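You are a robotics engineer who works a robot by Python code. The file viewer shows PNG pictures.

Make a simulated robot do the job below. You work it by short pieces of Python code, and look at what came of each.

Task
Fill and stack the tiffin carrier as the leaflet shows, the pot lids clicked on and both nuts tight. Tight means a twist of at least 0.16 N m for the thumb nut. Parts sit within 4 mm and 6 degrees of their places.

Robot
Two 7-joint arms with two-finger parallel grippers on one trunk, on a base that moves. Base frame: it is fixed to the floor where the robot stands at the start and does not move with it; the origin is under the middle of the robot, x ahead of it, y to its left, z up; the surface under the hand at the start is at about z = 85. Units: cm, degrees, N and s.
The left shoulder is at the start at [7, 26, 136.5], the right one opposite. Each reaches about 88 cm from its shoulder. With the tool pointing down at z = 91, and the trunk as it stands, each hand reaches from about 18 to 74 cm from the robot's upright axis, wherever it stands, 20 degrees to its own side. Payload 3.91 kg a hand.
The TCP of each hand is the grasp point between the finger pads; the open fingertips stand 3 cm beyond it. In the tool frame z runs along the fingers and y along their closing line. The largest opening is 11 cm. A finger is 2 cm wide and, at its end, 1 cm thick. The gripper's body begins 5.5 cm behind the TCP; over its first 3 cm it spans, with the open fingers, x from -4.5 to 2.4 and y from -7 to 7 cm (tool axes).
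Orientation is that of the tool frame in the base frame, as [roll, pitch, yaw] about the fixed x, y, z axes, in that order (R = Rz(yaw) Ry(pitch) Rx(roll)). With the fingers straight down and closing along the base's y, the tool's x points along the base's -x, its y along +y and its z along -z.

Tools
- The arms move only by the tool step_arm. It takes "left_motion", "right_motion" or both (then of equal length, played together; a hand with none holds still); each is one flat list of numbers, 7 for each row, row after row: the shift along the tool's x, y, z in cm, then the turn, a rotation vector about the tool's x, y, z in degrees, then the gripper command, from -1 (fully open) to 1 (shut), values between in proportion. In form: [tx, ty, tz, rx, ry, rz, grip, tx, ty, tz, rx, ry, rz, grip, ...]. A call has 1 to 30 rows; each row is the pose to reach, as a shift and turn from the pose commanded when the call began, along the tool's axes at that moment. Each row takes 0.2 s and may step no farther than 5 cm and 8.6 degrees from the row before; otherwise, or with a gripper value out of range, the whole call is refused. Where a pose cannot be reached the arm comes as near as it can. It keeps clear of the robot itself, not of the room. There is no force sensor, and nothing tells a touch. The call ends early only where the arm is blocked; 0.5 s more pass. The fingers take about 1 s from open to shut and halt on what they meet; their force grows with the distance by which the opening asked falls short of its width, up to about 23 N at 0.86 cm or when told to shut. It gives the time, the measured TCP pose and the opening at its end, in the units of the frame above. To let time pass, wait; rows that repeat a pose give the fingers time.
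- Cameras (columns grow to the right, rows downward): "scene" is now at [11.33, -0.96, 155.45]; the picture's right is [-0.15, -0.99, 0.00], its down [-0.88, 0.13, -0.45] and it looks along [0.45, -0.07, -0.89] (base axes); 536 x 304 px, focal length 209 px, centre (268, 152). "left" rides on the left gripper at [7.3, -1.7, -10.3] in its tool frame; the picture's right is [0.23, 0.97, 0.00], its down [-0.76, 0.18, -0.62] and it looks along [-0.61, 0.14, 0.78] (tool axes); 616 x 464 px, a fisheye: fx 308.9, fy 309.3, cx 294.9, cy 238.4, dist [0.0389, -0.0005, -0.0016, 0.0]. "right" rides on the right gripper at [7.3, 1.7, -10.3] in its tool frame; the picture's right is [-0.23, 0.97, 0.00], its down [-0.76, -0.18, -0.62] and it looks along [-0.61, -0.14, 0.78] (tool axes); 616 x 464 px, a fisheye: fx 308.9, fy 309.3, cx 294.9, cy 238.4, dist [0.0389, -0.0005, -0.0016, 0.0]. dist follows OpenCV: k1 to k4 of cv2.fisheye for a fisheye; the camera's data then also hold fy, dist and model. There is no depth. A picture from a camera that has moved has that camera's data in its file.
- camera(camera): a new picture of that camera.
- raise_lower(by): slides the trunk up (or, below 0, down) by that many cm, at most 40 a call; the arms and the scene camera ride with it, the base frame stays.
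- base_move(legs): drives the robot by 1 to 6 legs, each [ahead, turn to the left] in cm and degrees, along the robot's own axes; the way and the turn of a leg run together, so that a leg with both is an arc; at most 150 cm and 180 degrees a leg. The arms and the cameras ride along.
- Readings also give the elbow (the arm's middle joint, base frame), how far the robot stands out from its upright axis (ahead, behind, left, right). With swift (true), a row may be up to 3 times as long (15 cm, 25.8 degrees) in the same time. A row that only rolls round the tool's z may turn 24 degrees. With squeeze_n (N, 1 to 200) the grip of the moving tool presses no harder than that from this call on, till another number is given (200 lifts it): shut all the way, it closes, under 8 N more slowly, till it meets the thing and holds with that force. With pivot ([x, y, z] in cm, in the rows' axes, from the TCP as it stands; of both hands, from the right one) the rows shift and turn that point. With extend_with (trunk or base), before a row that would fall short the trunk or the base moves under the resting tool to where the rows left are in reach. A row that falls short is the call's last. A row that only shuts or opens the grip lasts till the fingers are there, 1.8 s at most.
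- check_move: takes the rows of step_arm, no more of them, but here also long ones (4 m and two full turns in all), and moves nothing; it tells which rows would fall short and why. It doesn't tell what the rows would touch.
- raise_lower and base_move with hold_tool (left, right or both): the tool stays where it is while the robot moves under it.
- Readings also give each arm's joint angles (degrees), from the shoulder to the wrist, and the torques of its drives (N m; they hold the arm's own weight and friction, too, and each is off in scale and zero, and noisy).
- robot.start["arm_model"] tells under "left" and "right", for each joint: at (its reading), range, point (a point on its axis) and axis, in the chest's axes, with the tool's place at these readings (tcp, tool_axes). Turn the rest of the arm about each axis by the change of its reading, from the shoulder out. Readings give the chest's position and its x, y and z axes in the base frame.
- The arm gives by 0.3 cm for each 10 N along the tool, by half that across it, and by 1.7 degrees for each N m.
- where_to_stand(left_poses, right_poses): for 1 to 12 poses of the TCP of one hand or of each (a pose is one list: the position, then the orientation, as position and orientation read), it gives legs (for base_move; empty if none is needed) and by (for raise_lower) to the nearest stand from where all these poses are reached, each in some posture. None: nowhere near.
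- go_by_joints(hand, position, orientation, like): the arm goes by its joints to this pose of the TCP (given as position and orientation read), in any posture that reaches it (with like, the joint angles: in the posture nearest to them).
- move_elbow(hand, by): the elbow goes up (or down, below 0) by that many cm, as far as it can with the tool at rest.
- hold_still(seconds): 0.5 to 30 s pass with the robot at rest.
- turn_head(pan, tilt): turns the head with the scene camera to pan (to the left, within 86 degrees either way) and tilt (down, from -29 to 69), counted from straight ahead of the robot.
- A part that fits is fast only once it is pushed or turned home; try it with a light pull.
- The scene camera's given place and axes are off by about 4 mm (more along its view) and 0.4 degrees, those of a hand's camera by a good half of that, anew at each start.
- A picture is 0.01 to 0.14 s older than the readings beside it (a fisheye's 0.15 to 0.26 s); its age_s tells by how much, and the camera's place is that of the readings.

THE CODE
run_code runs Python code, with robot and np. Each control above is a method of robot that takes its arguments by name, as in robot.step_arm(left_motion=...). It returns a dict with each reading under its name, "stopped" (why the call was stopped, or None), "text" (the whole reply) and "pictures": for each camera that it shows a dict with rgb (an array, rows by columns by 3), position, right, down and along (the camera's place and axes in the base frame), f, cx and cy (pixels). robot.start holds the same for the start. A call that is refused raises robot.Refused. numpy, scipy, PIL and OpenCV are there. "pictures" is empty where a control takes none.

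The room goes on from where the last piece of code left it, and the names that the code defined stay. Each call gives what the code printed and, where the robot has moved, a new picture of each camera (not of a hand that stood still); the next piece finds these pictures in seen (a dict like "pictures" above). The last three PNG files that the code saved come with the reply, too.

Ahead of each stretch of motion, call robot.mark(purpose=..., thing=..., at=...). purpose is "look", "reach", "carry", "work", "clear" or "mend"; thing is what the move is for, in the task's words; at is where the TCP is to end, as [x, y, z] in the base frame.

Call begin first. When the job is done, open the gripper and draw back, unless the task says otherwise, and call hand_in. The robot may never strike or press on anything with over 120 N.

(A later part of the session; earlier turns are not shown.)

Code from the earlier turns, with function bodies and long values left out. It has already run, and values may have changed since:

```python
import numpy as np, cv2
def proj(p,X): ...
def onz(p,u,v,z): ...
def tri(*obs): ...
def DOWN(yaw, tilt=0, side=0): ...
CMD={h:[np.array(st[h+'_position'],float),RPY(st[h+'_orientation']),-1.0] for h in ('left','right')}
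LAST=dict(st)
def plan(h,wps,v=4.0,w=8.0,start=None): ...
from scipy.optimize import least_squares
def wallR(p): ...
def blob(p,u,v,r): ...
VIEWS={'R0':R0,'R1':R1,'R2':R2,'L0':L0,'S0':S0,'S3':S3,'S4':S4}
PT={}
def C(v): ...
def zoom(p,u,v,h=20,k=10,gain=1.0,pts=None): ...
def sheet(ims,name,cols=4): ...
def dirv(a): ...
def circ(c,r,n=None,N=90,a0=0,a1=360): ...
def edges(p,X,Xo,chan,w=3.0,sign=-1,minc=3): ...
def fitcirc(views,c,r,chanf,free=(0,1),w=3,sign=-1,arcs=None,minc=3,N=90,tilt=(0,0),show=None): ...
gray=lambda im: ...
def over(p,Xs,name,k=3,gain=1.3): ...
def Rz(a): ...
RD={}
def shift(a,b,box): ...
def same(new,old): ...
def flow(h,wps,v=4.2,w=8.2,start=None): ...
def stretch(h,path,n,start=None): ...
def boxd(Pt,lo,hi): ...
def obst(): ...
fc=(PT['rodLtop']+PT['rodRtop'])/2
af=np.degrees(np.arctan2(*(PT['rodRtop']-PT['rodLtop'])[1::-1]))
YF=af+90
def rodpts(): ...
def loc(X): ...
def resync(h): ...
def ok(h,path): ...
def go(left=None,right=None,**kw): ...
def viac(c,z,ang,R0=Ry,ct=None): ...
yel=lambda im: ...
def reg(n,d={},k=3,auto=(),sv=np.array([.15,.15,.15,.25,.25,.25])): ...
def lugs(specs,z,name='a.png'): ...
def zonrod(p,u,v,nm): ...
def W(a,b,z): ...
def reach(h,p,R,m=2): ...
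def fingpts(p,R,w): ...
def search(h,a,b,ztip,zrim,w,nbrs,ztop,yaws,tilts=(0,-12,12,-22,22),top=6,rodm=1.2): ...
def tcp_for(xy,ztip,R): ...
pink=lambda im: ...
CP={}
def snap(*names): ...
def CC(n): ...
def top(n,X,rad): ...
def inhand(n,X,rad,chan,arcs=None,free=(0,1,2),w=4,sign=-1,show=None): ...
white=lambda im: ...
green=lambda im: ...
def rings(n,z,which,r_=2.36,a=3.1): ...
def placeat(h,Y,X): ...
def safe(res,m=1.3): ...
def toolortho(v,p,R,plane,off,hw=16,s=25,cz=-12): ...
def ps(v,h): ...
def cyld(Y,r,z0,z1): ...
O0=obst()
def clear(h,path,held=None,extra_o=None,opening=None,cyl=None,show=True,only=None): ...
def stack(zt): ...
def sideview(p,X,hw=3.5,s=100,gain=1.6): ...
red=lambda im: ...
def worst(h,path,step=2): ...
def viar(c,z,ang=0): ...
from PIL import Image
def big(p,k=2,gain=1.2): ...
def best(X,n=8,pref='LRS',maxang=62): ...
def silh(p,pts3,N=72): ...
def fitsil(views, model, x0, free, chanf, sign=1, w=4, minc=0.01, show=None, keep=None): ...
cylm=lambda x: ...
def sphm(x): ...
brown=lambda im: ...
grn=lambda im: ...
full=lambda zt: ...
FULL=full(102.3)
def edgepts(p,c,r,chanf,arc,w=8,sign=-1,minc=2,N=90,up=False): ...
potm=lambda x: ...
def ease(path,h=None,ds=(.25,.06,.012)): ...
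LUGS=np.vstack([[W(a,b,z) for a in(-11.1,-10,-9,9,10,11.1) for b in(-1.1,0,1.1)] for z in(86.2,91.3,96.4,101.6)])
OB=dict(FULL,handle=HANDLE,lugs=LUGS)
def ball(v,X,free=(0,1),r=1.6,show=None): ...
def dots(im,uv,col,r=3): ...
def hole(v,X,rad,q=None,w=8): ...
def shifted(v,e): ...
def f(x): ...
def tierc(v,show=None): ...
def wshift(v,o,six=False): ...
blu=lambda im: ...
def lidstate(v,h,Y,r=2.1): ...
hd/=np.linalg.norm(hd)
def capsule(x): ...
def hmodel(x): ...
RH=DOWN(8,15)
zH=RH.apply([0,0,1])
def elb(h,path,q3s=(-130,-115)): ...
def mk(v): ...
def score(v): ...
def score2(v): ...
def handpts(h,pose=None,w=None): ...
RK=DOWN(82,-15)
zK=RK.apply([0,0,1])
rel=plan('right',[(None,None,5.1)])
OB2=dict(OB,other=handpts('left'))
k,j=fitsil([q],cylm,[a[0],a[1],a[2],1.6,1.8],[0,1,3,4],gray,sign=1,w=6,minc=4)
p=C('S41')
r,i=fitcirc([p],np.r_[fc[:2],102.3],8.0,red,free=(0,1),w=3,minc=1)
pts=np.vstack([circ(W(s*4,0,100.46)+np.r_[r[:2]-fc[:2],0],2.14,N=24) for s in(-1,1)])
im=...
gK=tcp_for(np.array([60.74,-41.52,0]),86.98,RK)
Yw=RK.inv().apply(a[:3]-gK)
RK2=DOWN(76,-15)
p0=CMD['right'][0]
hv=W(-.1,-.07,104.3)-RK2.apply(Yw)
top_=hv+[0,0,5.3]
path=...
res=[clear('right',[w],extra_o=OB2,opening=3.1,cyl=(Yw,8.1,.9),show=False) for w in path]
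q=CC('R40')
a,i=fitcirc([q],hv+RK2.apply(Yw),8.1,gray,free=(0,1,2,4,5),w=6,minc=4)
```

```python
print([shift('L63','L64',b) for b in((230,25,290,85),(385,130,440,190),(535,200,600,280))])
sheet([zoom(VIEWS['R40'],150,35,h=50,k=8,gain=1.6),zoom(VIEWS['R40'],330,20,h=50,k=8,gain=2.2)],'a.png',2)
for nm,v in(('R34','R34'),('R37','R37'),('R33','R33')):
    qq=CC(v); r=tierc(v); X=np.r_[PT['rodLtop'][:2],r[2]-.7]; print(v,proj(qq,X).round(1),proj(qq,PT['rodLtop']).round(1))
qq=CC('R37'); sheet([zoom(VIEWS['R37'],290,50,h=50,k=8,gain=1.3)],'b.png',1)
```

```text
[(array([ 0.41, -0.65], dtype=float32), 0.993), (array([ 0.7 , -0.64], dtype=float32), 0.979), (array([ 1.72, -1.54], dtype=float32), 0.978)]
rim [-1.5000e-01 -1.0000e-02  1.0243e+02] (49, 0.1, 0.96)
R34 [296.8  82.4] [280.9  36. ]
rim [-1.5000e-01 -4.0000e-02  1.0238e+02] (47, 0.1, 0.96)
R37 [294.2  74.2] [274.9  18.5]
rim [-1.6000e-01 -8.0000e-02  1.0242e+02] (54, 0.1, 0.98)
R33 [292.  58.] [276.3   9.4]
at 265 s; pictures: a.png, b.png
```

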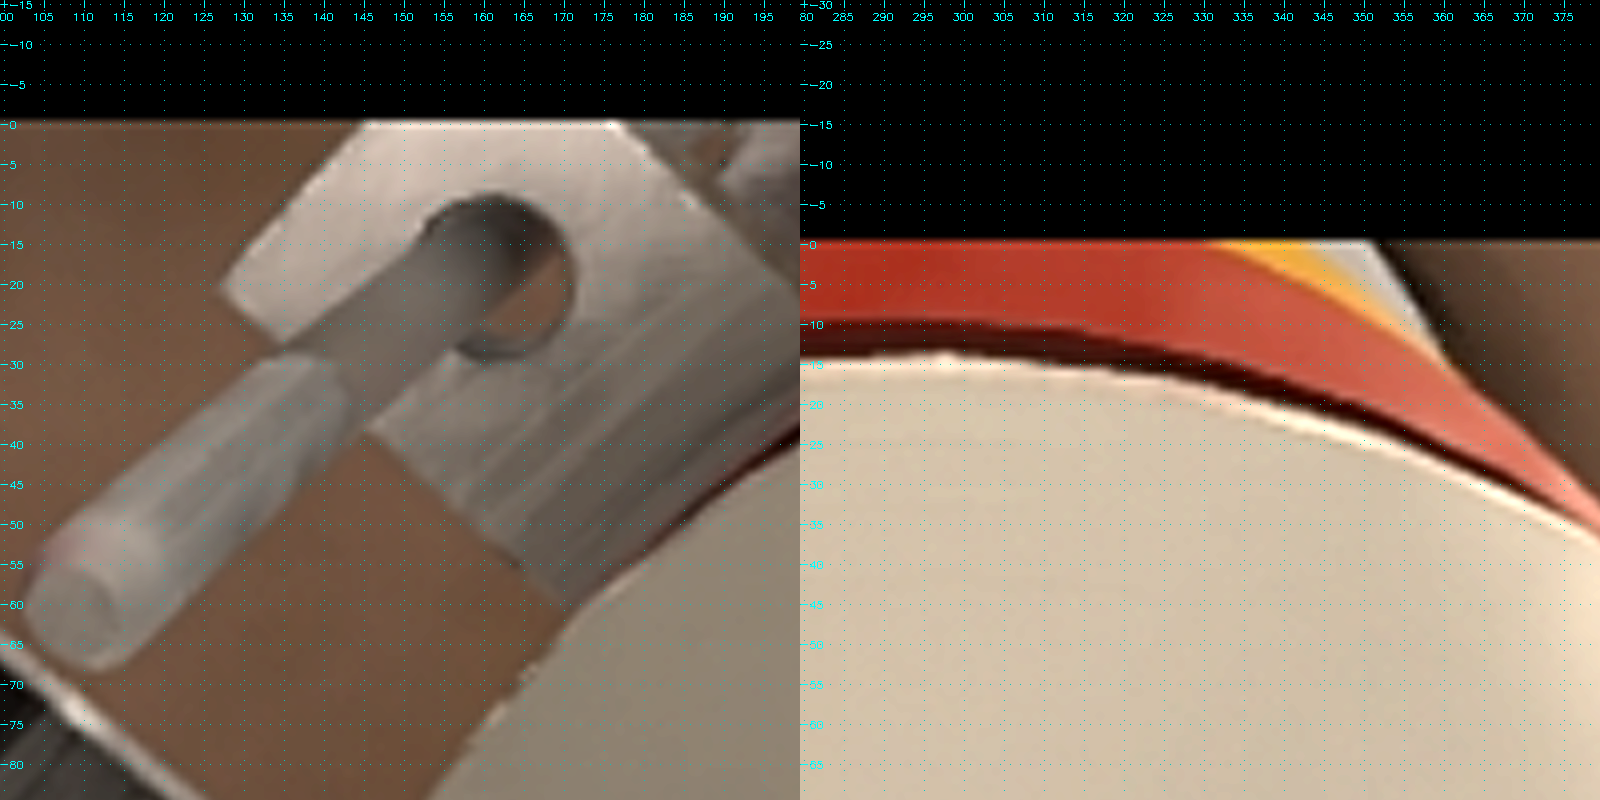

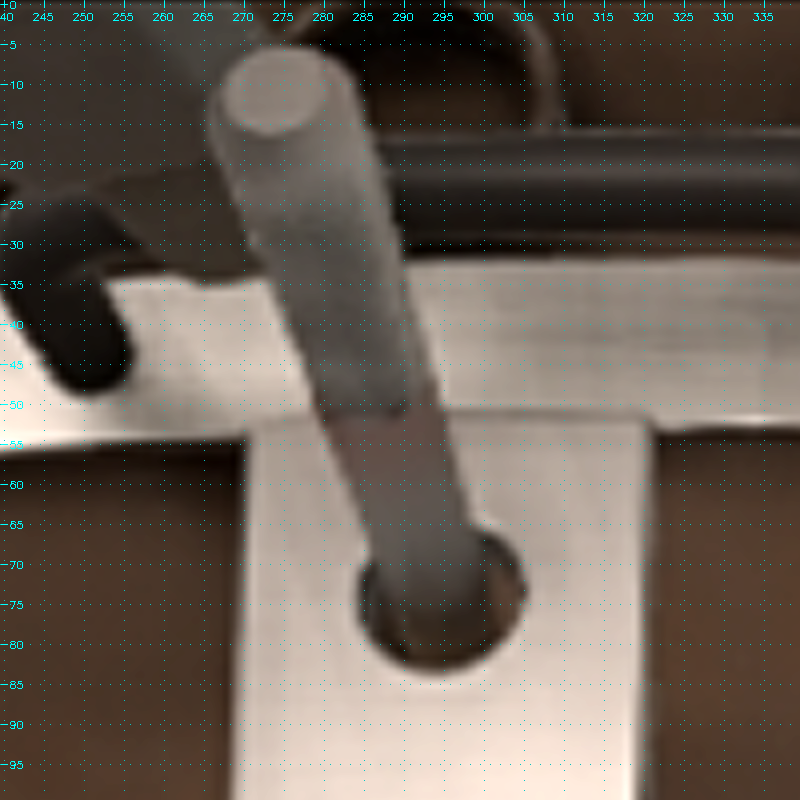

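```python
r37=tierc('R37'); qq=CC('R37'); H=onz(qq,294.8,74.4,r37[2]-.7)-r37; T=tri((CC('R37'),273.7,10.8),(CC('R40'),108.8,62.0)); print('hole rel',H@dirv(af),H@dirv(YF),'tip',T,loc(T[0]))
rimuv=[(285,9.5),(300,9.4),(320,11.3),(340,16.2),(360,24.5),(370,30.5),(199,37.5),(190,44.5)]
def f(c,wz=0): return np.r_[[np.linalg.norm(onz(q,u,v,c[2])[:2]-c[:2])-8 for u,v in rimuv],(onz(q,161.3,19.3,c[2]-.7)-c-H)[:2]*2,(c[2]-102.4)*wz]
for wz in(0,1):
    s=least_squares(f,np.r_[fc[:2],102.4],args=(wz,)); print(loc(s.x),s.fun.round(2))
print('lid',loc(a[:3]), loc(fitcirc([q],hv+RK2.apply(Yw),8.1,gray,free=(0,1,2),w=4,minc=4)[0][:3]), loc(hv+RK2.apply(Yw)))
k,j=fitsil([q],cylm,[*a[:3],1.6,1.8],[0,1],gray,sign=1,w=4,minc=4); print('knob',loc(k[:3]),j)
```

```text
rim [-1.5000e-01 -4.0000e-02  1.0238e+02] (47, 0.1, 0.96)
hole rel -9.680671565589527 0.07368642272868534 tip (array([ 43.93,  -3.06, 107.15]), [0.02, 0.02]) [ -9.92   0.   107.15]
[-1.0000e-01 -7.0000e-02  1.0251e+02] [-0.    0.    0.02  0.02  0.   -0.03 -0.01 -0.01 -0.    0.    0.  ]
[-1.0000e-01 -1.0000e-01  1.0241e+02] [-0.01  0.    0.02  0.03  0.01 -0.01 -0.02 -0.03 -0.02  0.    0.01]
lid [-1.7000e-01 -5.0000e-02  1.0428e+02] [-1.5000e-01 -4.0000e-02  1.0431e+02] [-1.000e-01 -7.000e-02  1.043e+02]
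knob [-9.0000e-02 -9.0000e-02  1.0428e+02] (60, 0.25, 0.87)
at 265 s; pictures: none, as the robot has not moved
```

```python
p0=CMD['right'][0].copy(); d=.03*dirv(af)-.02*dirv(YF)
go(right=ease(plan('right',[(p0+d+[0,0,-1.95],None,None,.4)]),ds=(.06,.012))); snap('R41','L65'); q=CC('R41')
print(RD['R40']['right_joint torques'],LAST['right_joint torques'])
a,i=fitcirc([q],CMD['right'][0]+RK2.apply(Yw),8.1,gray,free=(0,1,2,4,5),w=5,minc=4); print(loc(a[:3]),a[4:],i)
sheet([zoom(VIEWS[v],570,350,h=75,k=5,gain=1.6) for v in('L64','L65')],'a.png',2)
```

```text
right t 266.9 pos [45.41, -12.39, 106.2] ori [179.7, 14.7, 75.9] open 3.11 err [ 0.01 -0.13  0.33] q [104.3, 3.1, -123.0, 104.8, -69.5, 11.6, -68.7]
[19.82, 2.38, 9.54, -1.13, -0.47, 0.07, 0.02] [15.58, 2.19, 8.91, -1.17, 0.81, -0.31, 0.19]
[-1.5000e-01 -6.0000e-02  1.0234e+02] [ 0.41  -0.282] (71, 0.19, 0.86)
at 267 s; pictures: scene, right, a.png
```

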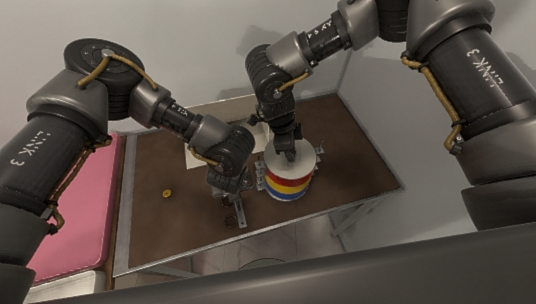

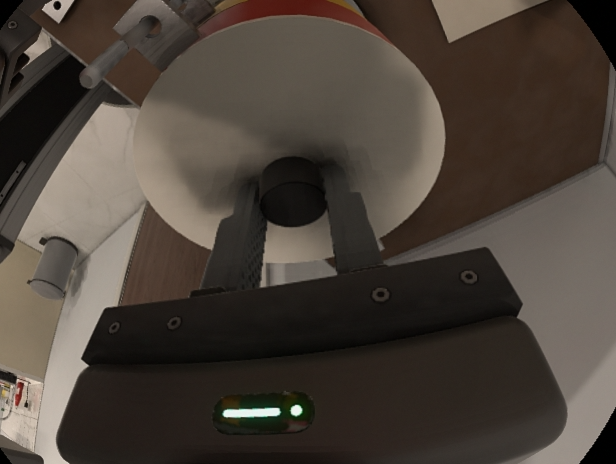

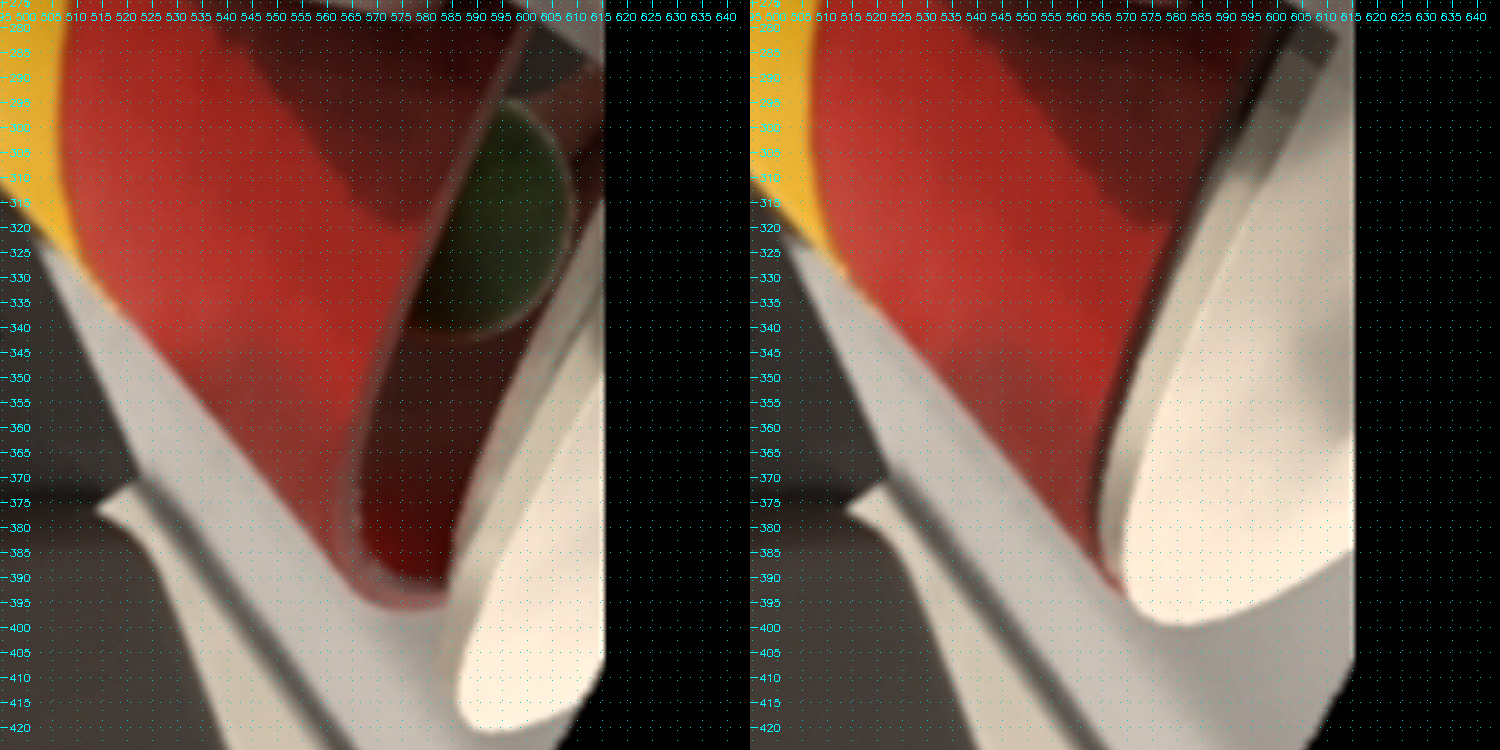

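```python
qa,qb=CC('L64'),CC('L65'); print(qa['position'],loc(qa['position']), shift('L64','L65',(535,200,590,280)))
rim64=[(597,280),(590,295),(583,315),(573,340),(566.5,360),(563,377),(565,390),(570,394.5),(577,396.5)]
def fit(qq,uv,r,c0): 
    s=least_squares(lambda c:[np.linalg.norm(onz(qq,u,v,c[2])[:2]-c[:2])-r for u,v in uv],c0); return s.x,s.fun
c,f_=fit(qa,rim64,8.0,np.r_[fc[:2],102.4]); print('rim',loc(c),f_.round(2))
lid65=[(606,293),(597,311),(587,332),(578,352),(572,370),(569,387),(572,396.5),(581,399.8),(595,396.5),(613,386)]
c2,f_=fit(qb,lid65,8.1,np.r_[fc[:2],102.7]); print('lid top',loc(c2),f_.round(2))
ims=[]
for v,cs in(('L64',[(c,8.0)]),('L65',[(c,8.0),(c+[0,0,.3],8.1)])):
    ims.append(zoom(VIEWS[v],580,355,h=48,k=9,gain=2.0,pts=np.vstack([proj(qa,circ(cc,r,N=200)) for cc,r in cs])))
sheet(ims,'a.png',2)
sheet([zoom(VIEWS['R41'],165,45,h=50,k=8,gain=1.8),zoom(VIEWS['R41'],330,20,h=50,k=8,gain=2.2)],'b.png',2)
```

```text
[ 43.52015085   7.90122066 108.33623863] [-20.83   1.13 108.34] (array([-0.2 , -3.39], dtype=float32), 0.992)
rim [ -1.71   0.64 102.89] [ 0.02  0.05 -0.07 -0.04 -0.01  0.04  0.04 -0.   -0.03]
lid top [  1.33  -0.68 102.21] [ 0.02  0.01 -0.02 -0.   -0.03 -0.    0.01  0.01  0.03 -0.03]
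at 267 s; pictures: a.png, b.png
```

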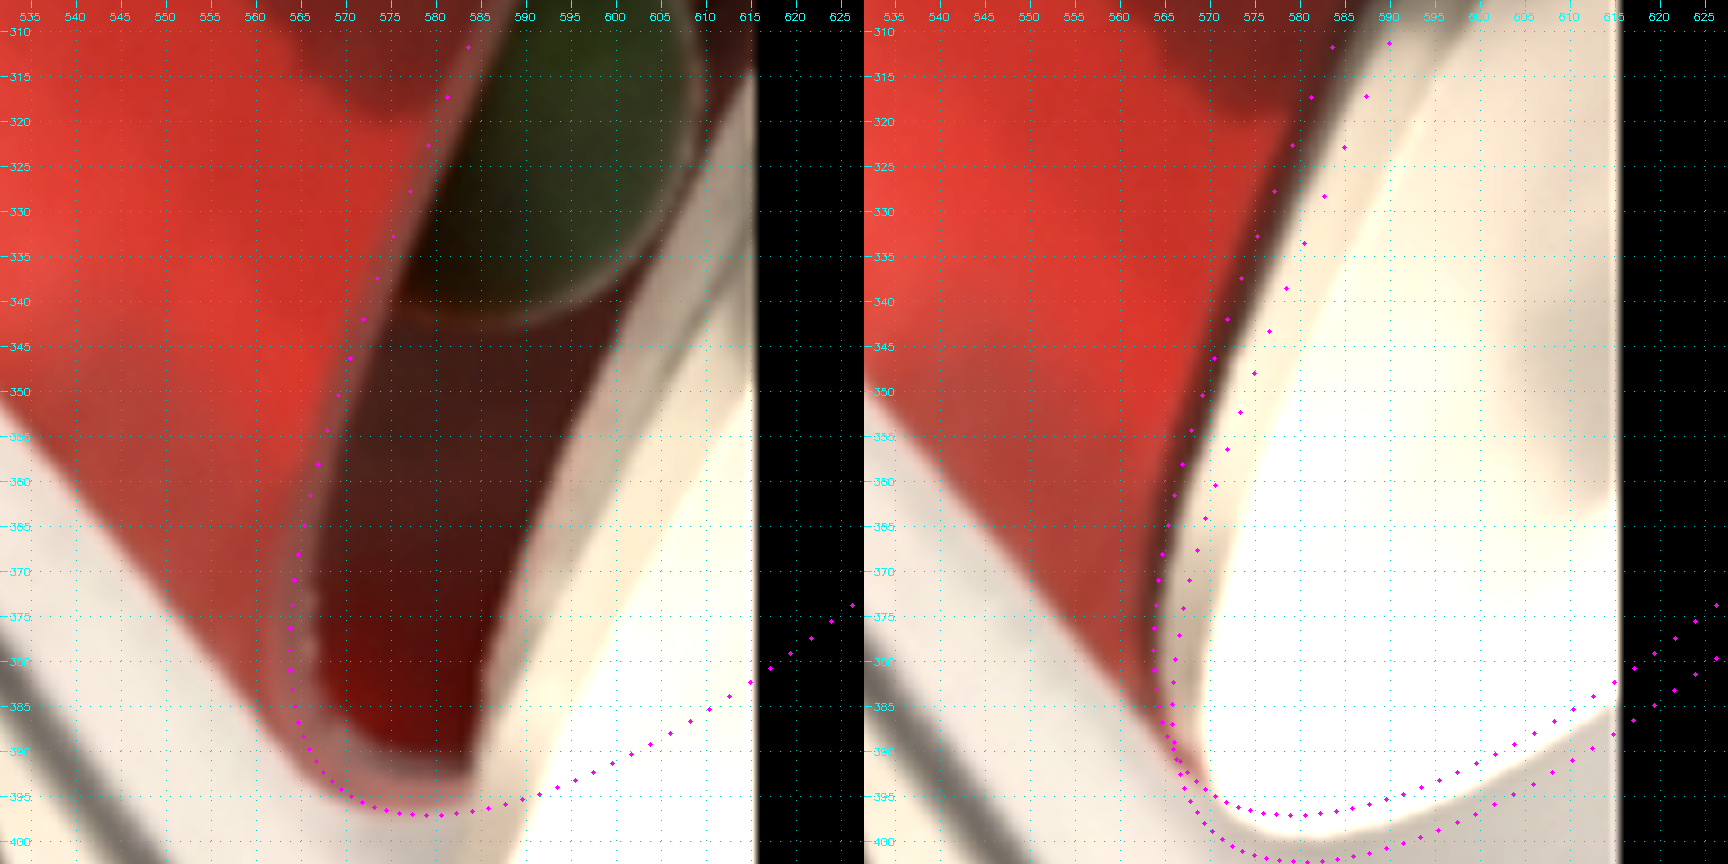

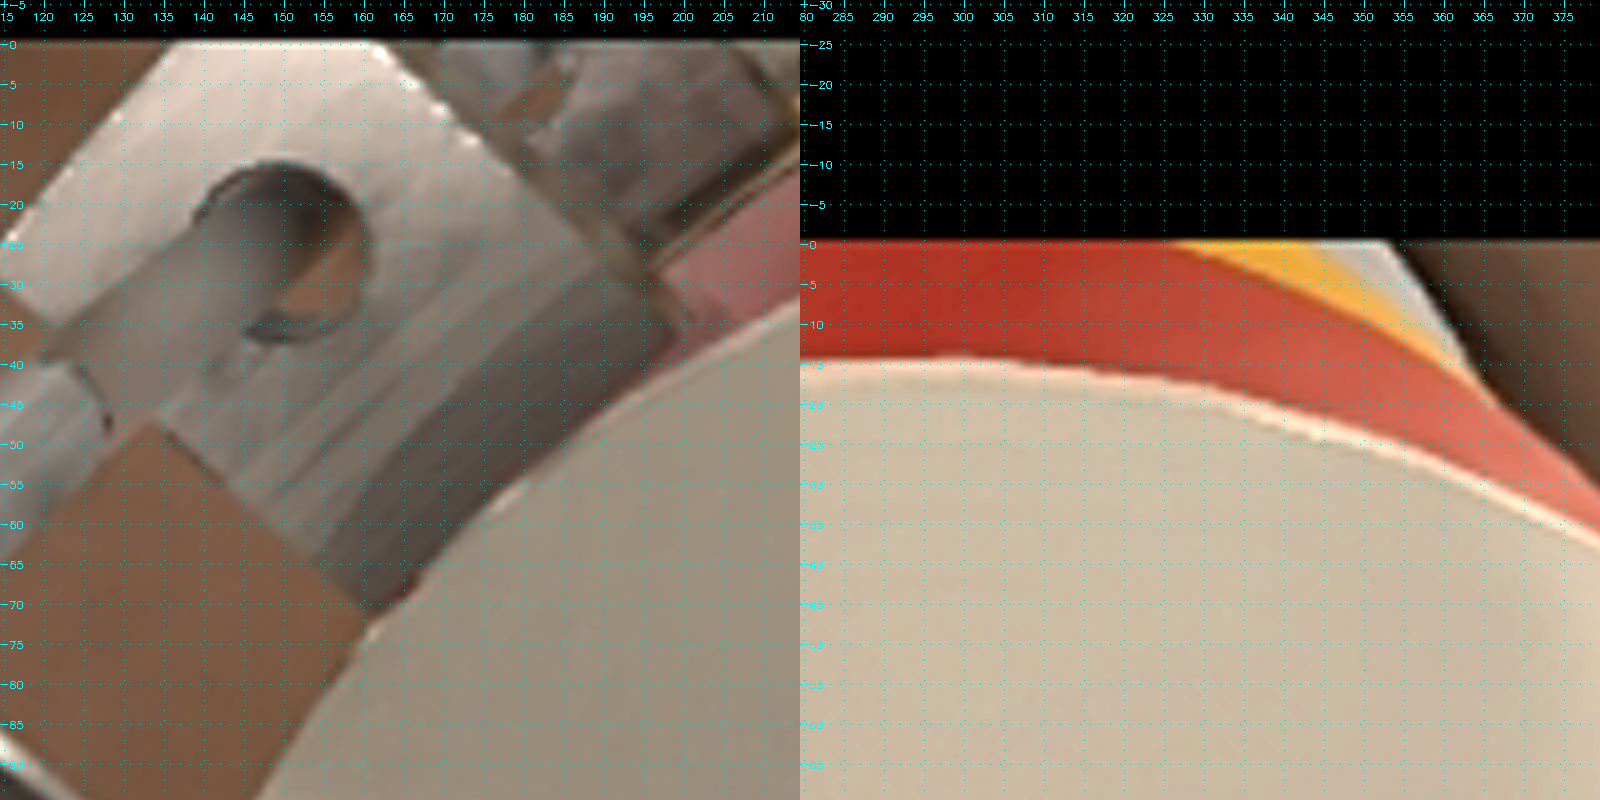

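```python
p0=CMD['right'][0].copy(); rel=plan('right',[(None,None,4.6)])
park=np.array([35.5,-27.5,110.5]); Rpark=DOWN(100,-8)
path=ease(flow('right',[(p0+[0,0,3],None,4.6,2.0),([43,-15,112],DOWN(82,-13),4.6,3.5),(park,Rpark,4.6,3.8)],start=rel[-1]),ds=(.06,))
LID={'lid':np.vstack([circ([*fc[:2],102.7],r,N=90) for r in(8.1,6,4,2)]+[circ([*fc[:2],104.5],r,N=24) for r in(1.6,.8)])}
res=[clear('right',[w],extra_o=OB2,show=False) for w in path]; print([min((v[0],k,v[1]) for k,v in r.items()) for r in res]); elb('right',path,(-115,)); print(reach('right',park,Rpark))
RHP=DOWN(-82,15); hvH=np.r_[fc[:2],113]
print(clear('right',[path[-1]],extra_o={'other':np.vstack([handpts('left',(hvH+[0,0,dz],RHP,.8)) for dz in(-2,2)])},only=['other'],show=False))
assert ok('right',path)
robot.mark(purpose='clear',thing='white lid',at=list(park))
go(right=rel,quiet=True); go(right=path); snap('R42','L66','S43')
sheet([zoom(VIEWS[v],575,350,h=60,k=7,gain=1.8) for v in('L65','L66')],'a.png',2)
```

```text
[(4.6, 'tiers', 'fing'), (4.9, 'tiers', 'fing'), (5.6, 'tiers', 'fing'), (6.2, 'tiers', 'fing'), (5.5, 'rodR', 'fing'), (4.1, 'rodR', 'fing'), (4.4, 'rodR', 'fing'), (6.2, 'rodR', 'fing'), (8.1, 'rodR', 'fing'), (8.6, 'tiers', 'fing'), (8.7, 'tiers', 'fing')]
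-115 [26.7, 26.7, 26.3, 25.0, 22.9, 19.9, 16.4, 12.9, 10.2, 9.3, 9.3]
(np.float64(1.3), array([ 121.,   25., -140.,  143.,  -54.,   -7.,  -87.]))
{'other': (3.3, 'cam', 0)}
right t 270.1 pos [35.45, -27.38, 110.29] ori [179.9, 8.0, 100.0] open 4.61 err [-0.05  0.12 -0.21] q [113.0, 31.4, -125.7, 143.8, -68.7, -5.3, -84.5]
at 270 s; pictures: scene, right, a.png
```

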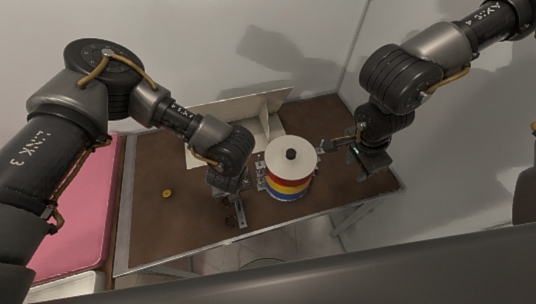

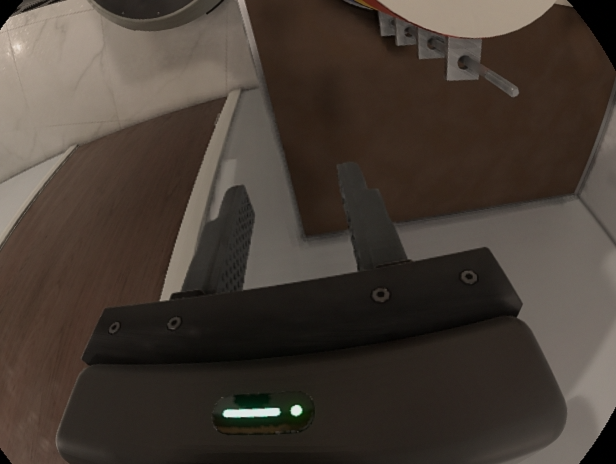

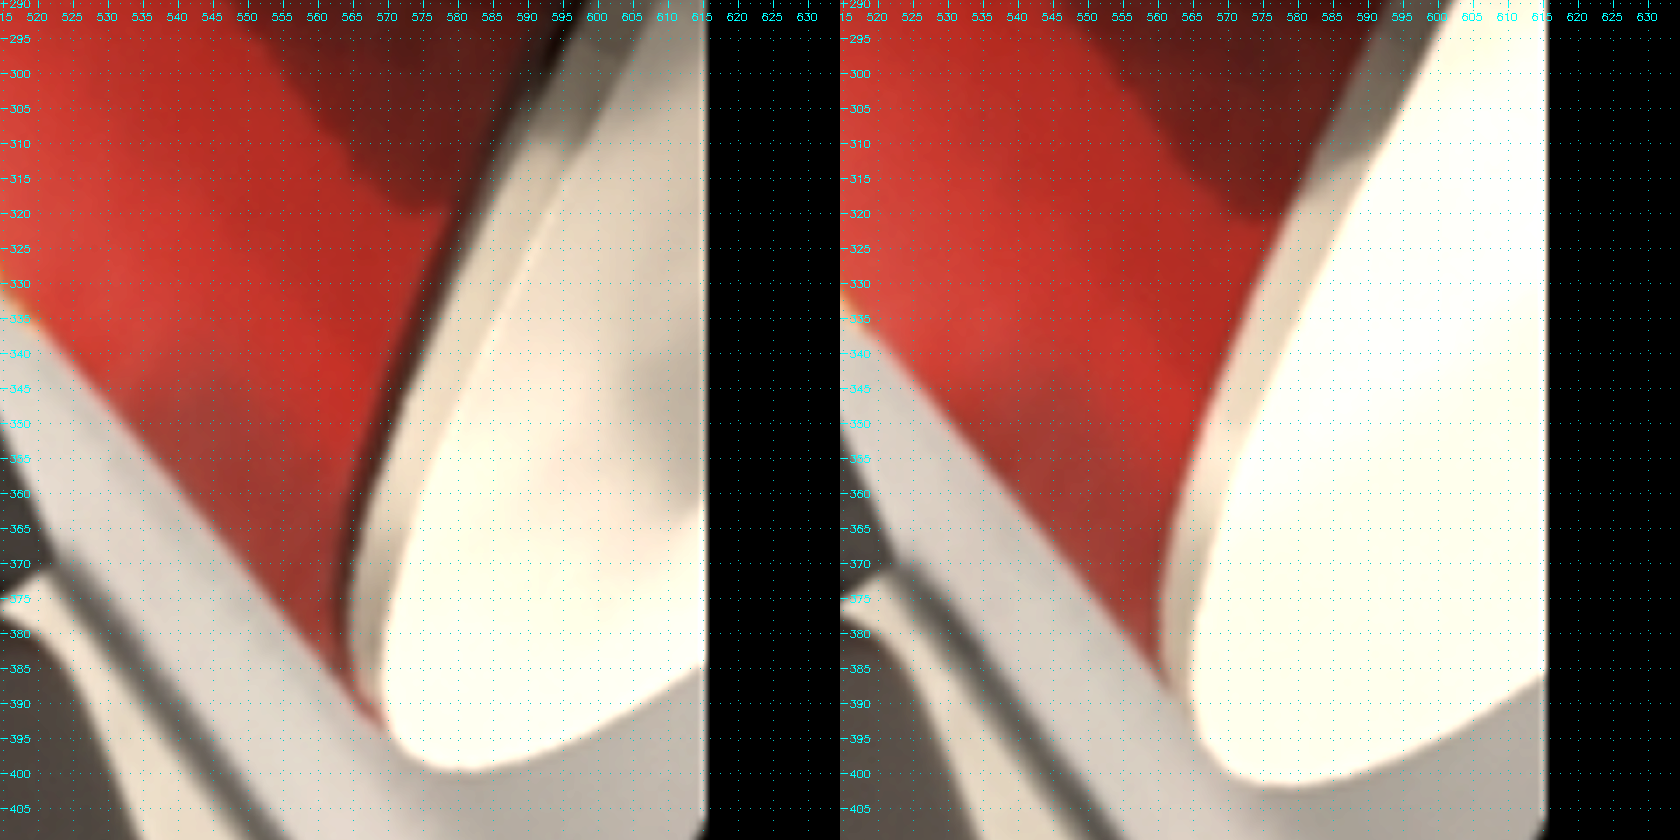

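```python
print('wall',wallR(np.array(LAST['right_elbow'])),LAST['stands out'])
q=CC('L66')
def dark(v,u,w,r=6): return blob(VIEWS[v],u,w,r)
o=[('barfar',*dark('L66',322.3,13.6)),('barnear',*dark('L66',264.2,265.2,4.5)),('nutA',*dark('L66',259.2,52.2,4.5))]; print(o)
e=wshift('L66',o)
A,B=[onz(q,u,w,85.9+e[2]) for n,u,w in o[:2]]; print(A,B,np.linalg.norm(A-B),np.degrees(np.arctan2(*(A-B)[1::-1])))
cH=(A+B)/2+[0,0,4.0]
sheet([zoom(VIEWS['L66'],u,w,h=14,k=14,gain=1.3,pts=[(u,w)]) for n,u,w in o],'a.png',3)
over(q,[np.array([cH+t*hd+s*dirv(af)*.6 for t in np.linspace(-5,5,21) for s in(-1,1)])],'b.png',k=2)
```

```text
wall 11.15461452 [51.4, 28.4, 32.5, 51.3]
[('barfar', np.float64(321.6791956488937), np.float64(13.474573091345615)), ('barnear', np.float64(263.7239190684251), np.float64(264.6359590501442)), ('nutA', np.float64(258.32272581369045), np.float64(52.108268039189944))]
L66 world shift [-0.13  0.19  0.03] [-0.4 -0.1  0.5  0.1 -0.  -0. ]
[51.00336068  7.3387172  85.93184794] [31.50292625  4.65841415 85.93184794] 19.683774210930476 7.826173575961227
at 270 s; pictures: a.png, b.png
```

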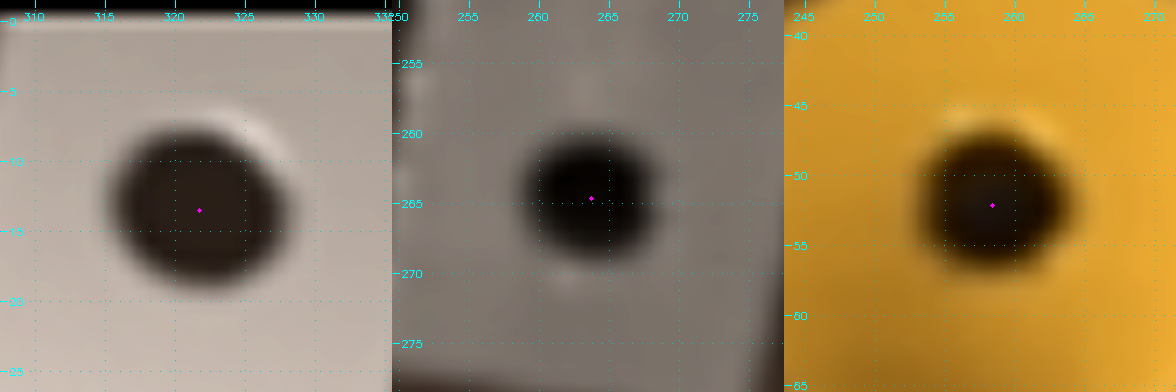

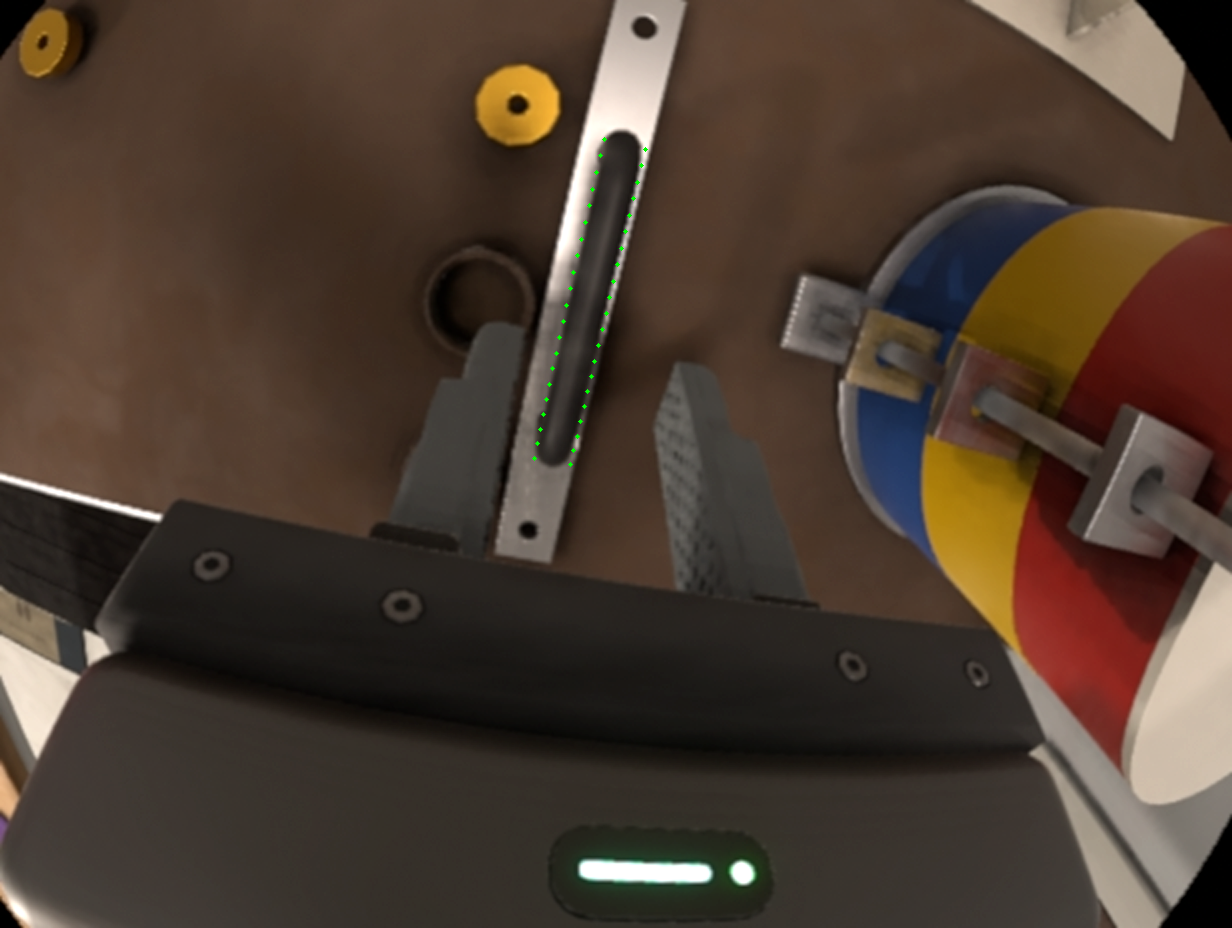

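```python
gH=cH+.35*hd-1.9*zH
path=ease(plan('left',[(gH-1.5*zH,None,None,2.2),(gH,None,None,1.0)]),ds=(.15,))
clear('left',path,extra_o=OB)
robot.mark(purpose='reach',thing='handle bar',at=list(gH))
go(left=path,quiet=True); go(left=plan('left',[(None,None,0)]),squeeze_n=200); snap('L67'); q=CC('L67')
u,w=proj(q,A); print(u,w); sheet([zoom(VIEWS['L67'],u,w+10,h=30,k=12,gain=1.2,pts=[(u,w)])],'a.png',1)
```

```text
left 5 {'rodL': (4.1, 'body', 4), 'tiers': (5.9, 'body', 4), 'handle': (1.0, 'fing', 4), 'lugs': (2.7, 'body', 0)}
left t 272.4 pos [41.1, 5.79, 91.71] ori [179.9, -14.9, 8.2] open 1.13 err [-0.01 -0.19 -0.06] q [81.8, -1.3, -124.7, 106.7, -65.5, -30.9, 26.6]
332.2327365641836 15.584893645411512
at 272 s; pictures: scene, left, a.png
```

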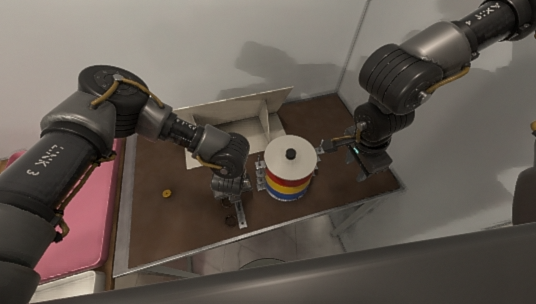

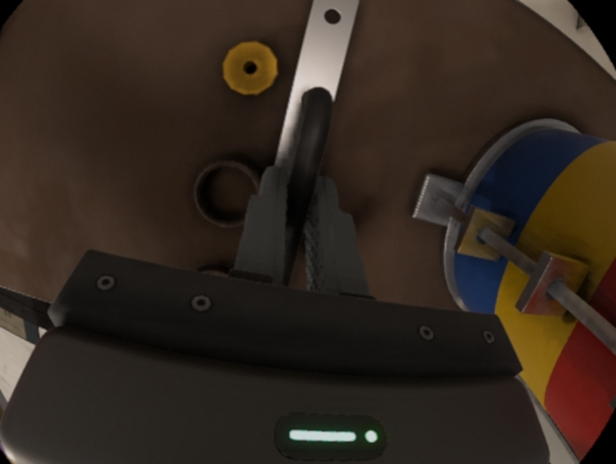

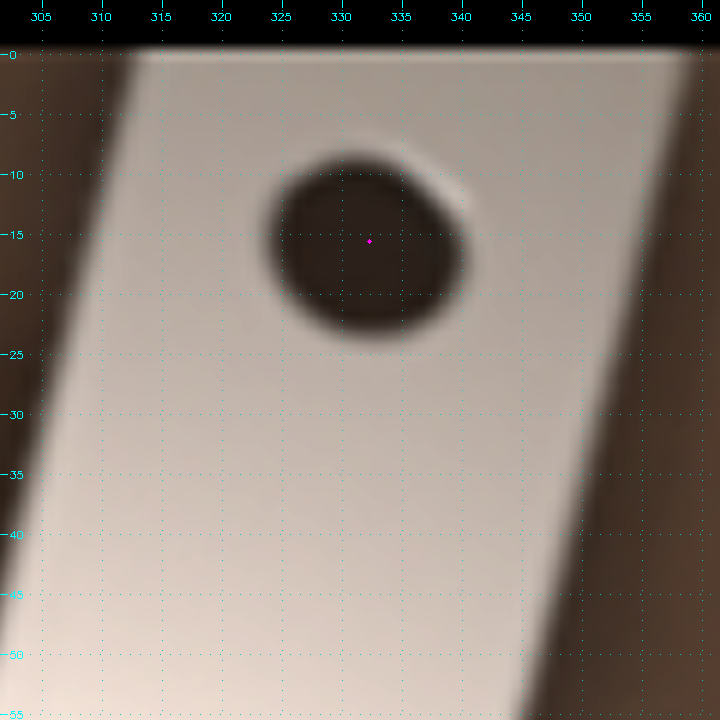

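```python
from scipy.spatial import cKDTree
u,w=dark('L67',332,16,7); A2=onz(q,u,w,A[2]); print(A2-A)
YA=RH.inv().apply(A2-gH); YB=RH.inv().apply(B+(A2-A)*[1,0,0]-gH); print(YA,YB)
BAR=RH.inv().apply(np.array([(A+B)/2+t*hd+s*dirv(af)-[0,0,z] for t in np.linspace(-11.1,11.1,45) for s in(-1.15,0,1.15) for z in(0,.45)])-gH)
PT['rodLtop'][2]=PT['rodRtop'][2]=107.1
OBS_=dict(O0); OBS_.update(FULL); OBS_.update(LID); OBS_['lugs']=LUGS; OBS_['tips']=np.array([PT['rodLtop'],PT['rodRtop']]); OBS_['other']=handpts('right')
TREES={k:cKDTree(v) for k,v in OBS_.items()}
def barclear(path): return [min((round(float(T.query(p+R.apply(BAR))[0].min()),1),k) for k,T in TREES.items()) for p,R,g in path]
RHP=Rz(af-7.83)*RH; YC=(YA+YB)/2
h1=W(-1.4,3.3,112.0)-RHP.apply(YC); print(h1,reach('left',h1,RHP))
path=ease(flow('left',[(gH+[0,.2,3],None,None,2.5),(gH+[0,1,13],DOWN(4,15),None,4.2),([42,5,114],DOWN(-16,15),None,4.2),([45,-1.5,117.5],DOWN(-55,15),None,4),(h1,RHP,None,3)]))
print(barclear(path)); clear('left',path,extra_o={k:OBS_[k] for k in('other','lid','lugs','tiers')},opening=1.2); ok('left',path)
```

```text
[-0.04063227  0.00343893  0.        ]
[8.09472001 0.02090378 8.21014029] [-10.91872065  -0.03540815   3.11550422]
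[ 48.36315486 -10.93981747 117.83531884] (np.float64(15.7), array([ 113.,   -7., -110.,   90.,  -52.,   18.,  -69.]))
[(7.0, 'lugs'), (7.2, 'lugs'), (7.5, 'lugs'), (7.4, 'lugs'), (7.7, 'lugs'), (7.8, 'lugs'), (6.7, 'lugs'), (6.4, 'lugs'), (6.0, 'rodL'), (4.8, 'rodL'), (3.8, 'rodL'), (3.4, 'tips'), (3.6, 'tips'), (4.0, 'tips'), (4.2, 'tips'), (4.3, 'tips'), (4.5, 'tips'), (4.8, 'tips'), (4.9, 'tips'), (4.9, 'tips'), (4.9, 'tips'), (4.9, 'tips')]
left 22 {'rodL': (4.1, 'body', 0), 'lid': (5.9, 'body', 0), 'lugs': (2.8, 'body', 0), 'tiers': (5.9, 'body', 0)}
at 272 s; pictures: scene
```

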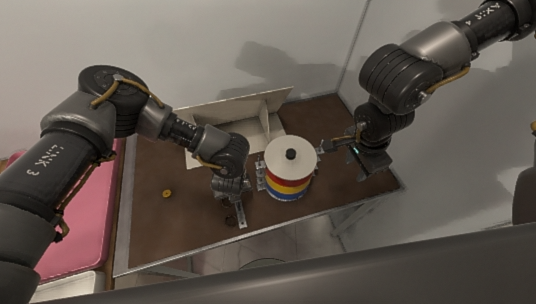

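```python
fin=W(-.1,-.07,104.9)-RHP.apply(YC)
assert ok('left',path+plan('left',[(fin+[0,0,3],None,None),(fin,None,None)],start=path[-1]))
robot.mark(purpose='carry',thing='handle bar',at=list(fin))
go(left=path); snap('L68','R43','S44'); q=CC('L68')
print(proj(q,PT['rodLtop']),proj(q,PT['rodRtop']),dark('L68',332,16,7),(u,w))
sheet([zoom(VIEWS['L68'],*proj(q,PT[n]),h=25,k=14,gain=1.5,pts=[proj(q,PT[n])]) for n in('rodLtop','rodRtop')],'a.png',2)
```

```text
left t 277.0 pos [48.25, -11.01, 117.88] ori [180.0, -15.1, -81.6] open 1.13 err [-0.11 -0.07  0.04] q [110.3, -6.6, -106.2, 89.4, -56.4, 15.8, -70.4]
[304.28202615 275.49572798] [369.50854711  30.43903537] (np.float64(331.95982058083837), np.float64(16.387569639107987)) (np.float64(331.90677130090245), np.float64(16.195284349272487))
at 277 s; pictures: scene, left, a.png
```

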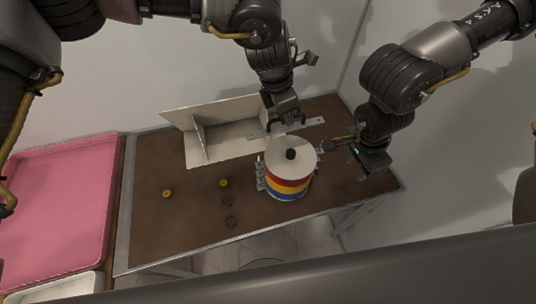

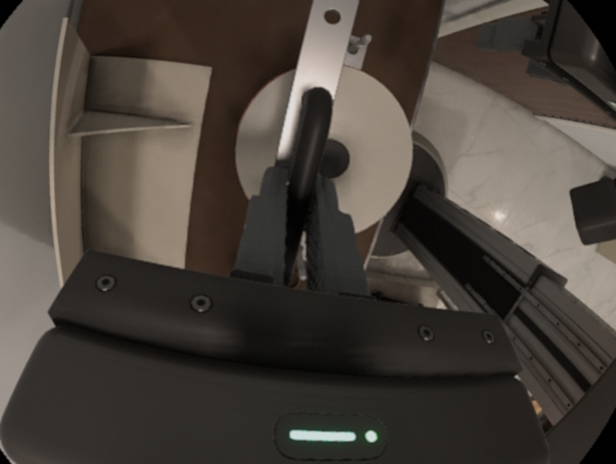

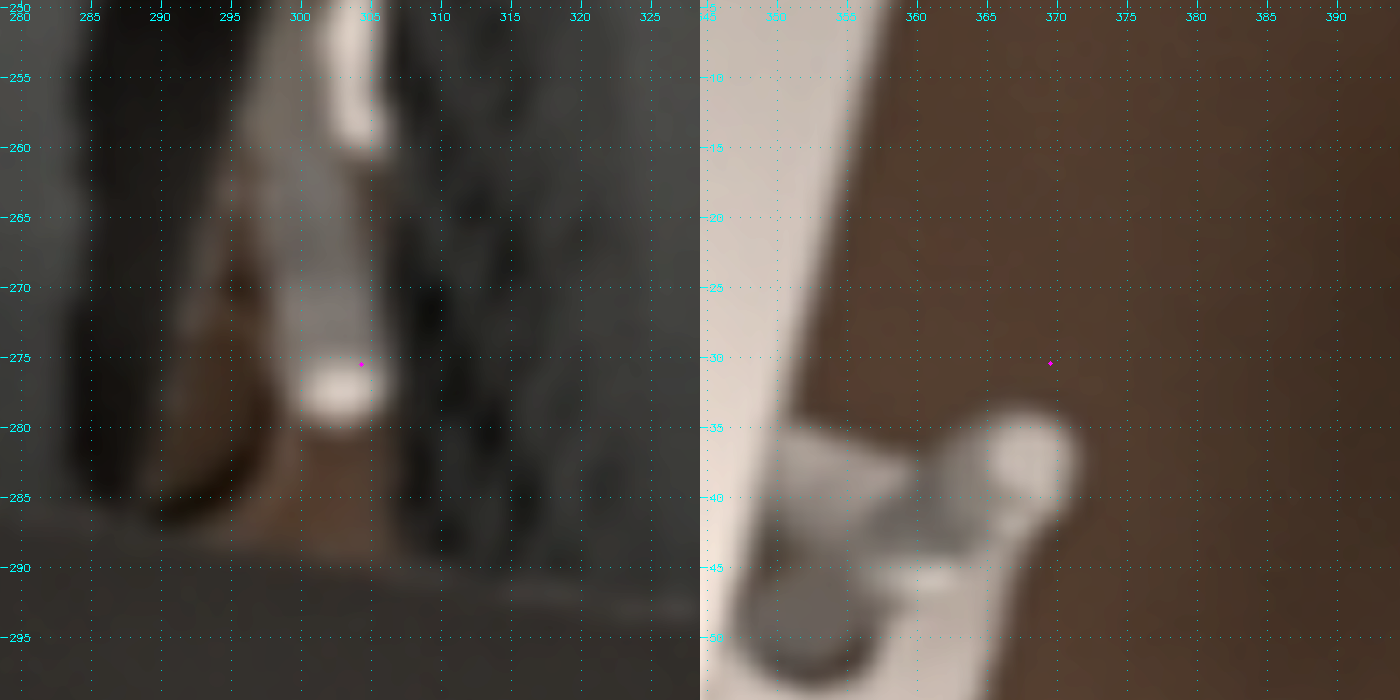

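```python
a,i=fitcirc([q],np.r_[fc[:2],102.7],8.1,gray,free=(0,1,2),w=8,minc=4); print('lid',loc(a[:3]),i)
for z in(107.1,106.9,106.7):
    TL,TR=onz(q,302.9,277.5,z),onz(q,368.2,37.0,z); print(z,loc(TL),loc(TR),np.linalg.norm(TL-TR).round(3),np.degrees(np.arctan2(*(TR-TL)[1::-1])).round(2))
p,R,_=CMD['left']; HA,HB=p+R.apply(YA),p+R.apply(YB); print('holes',loc(HB),loc(HA),np.degrees(np.arctan2(*(HA-HB)[1::-1])).round(2))
# bar direction in hand from its edges
for v in('L67','L68'):
    qq=CC(v); pp,RR,_=CP[v]; zt=(pp+RR.apply(YC))[2]; out=[]
    for s,ts in((-1,np.linspace(0.6,9.6,30)),(1,np.linspace(5.8,9.6,14))):
        d=RR.apply(YA-YB); d/=np.linalg.norm(d); n=np.array([d[1],-d[0],0]); c=pp+RR.apply(YC)
        P=np.array([c+t*d+s*1.15*n for t in ts]); e=edges(qq,P,P+s*.1*n,gray(qq['rgb'].astype(float)),4,-1,3)
        Q=np.array([onz(qq,*x[1],zt) for x in e])-c; k=np.polyfit(Q@d,Q@n,1); out.append((len(e),round(np.degrees(k[0]),2),round(k[1]+k[0]*8,3)))
    print(v,out)
sheet([zoom(VIEWS['S44'],287,135,h=48,k=9,gain=1.4,pts=proj(C('S44'),np.array([HA,HB,PT['rodLtop'],PT['rodRtop']])))],'a.png',1)
```

```text
lid [ -0.38  -0.22 102.3 ] (62, 0.1, 0.92)
107.1 [-1.005e+01  7.000e-02  1.071e+02] [ 9.330e+00 -2.000e-02  1.071e+02] 19.389 -82.24
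106.9 [-1.017e+01  2.000e-02  1.069e+02] [ 9.390e+00 -7.000e-02  1.069e+02] 19.563 -82.24
106.7 [-1.029e+01 -2.000e-02  1.067e+02] [  9.45  -0.11 106.7 ] 19.738 -82.24
holes [-11.24   3.3  112.  ] [  8.44   3.3  112.  ] -81.96
L67 [(29, np.float64(0.17), np.float64(-1.182)), (14, np.float64(0.01), np.float64(1.201))]
L68 [(27, np.float64(-0.23), np.float64(-1.191)), (14, np.float64(0.63), np.float64(1.17))]
at 277 s; pictures: a.png
```

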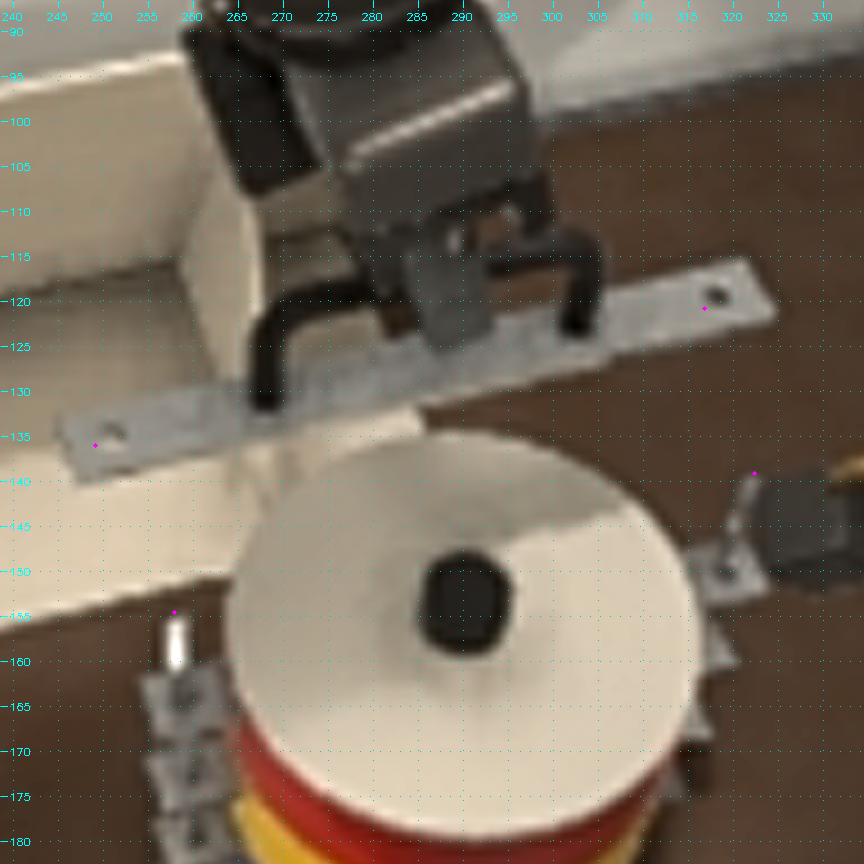

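```python
lid68=a[:3].copy(); TL,TR=onz(q,302.9,277.5,106.75),onz(q,368.2,37.0,106.75); TLr,TRr=TL-lid68,TR-lid68
RHP=Rz(-.28)*RHP; h2=np.r_[((TL+TR)/2)[:2],107.8]-RHP.apply(YC)
go(left=ease(flow('left',[(h2+[0,0,1.6],RHP,None,2.0),(h2,RHP,None,.9)]))); snap('L69','R44','S45'); q=CC('L69')
a,i=fitcirc([q],lid68,8.1,gray,free=(0,1,2),w=8,minc=4); print('lid',loc(a[:3]),i)
p,R,_=CMD['left']; HA,HB=p+R.apply(YA),p+R.apply(YB); print('holes',loc(HB),loc(HA),'tips',loc(a[:3]+TLr),loc(a[:3]+TRr))
sheet([zoom(VIEWS['L69'],332,22,h=22,k=14,gain=1.3,pts=[proj(q,a[:3]+TRr),proj(q,HA)]),zoom(VIEWS['R44'],505,85,h=44,k=7,gain=1.6)],'a.png',2)
sheet([zoom(VIEWS['S45'],257,155,h=14,k=22,gain=1.3),zoom(VIEWS['S45'],322,140,h=14,k=22,gain=1.5)],'b.png',2)
```

```text
left t 278.8 pos [45.36, -12.48, 113.58] ori [179.9, -15.0, -81.9] open 1.13 err [ 0.18 -0.09 -0.06] q [106.7, -9.4, -108.0, 92.9, -54.1, 9.6, -66.2]
lid [ -0.46  -0.26 102.22] (66, 0.1, 0.97)
holes [-1.025e+01 -1.000e-02  1.078e+02] [ 9.430e+00 -1.000e-01  1.078e+02] tips [-1.0340e+01 -5.0000e-02  1.0667e+02] [  9.36  -0.14 106.67]
at 279 s; pictures: scene, left, a.png, b.png
```

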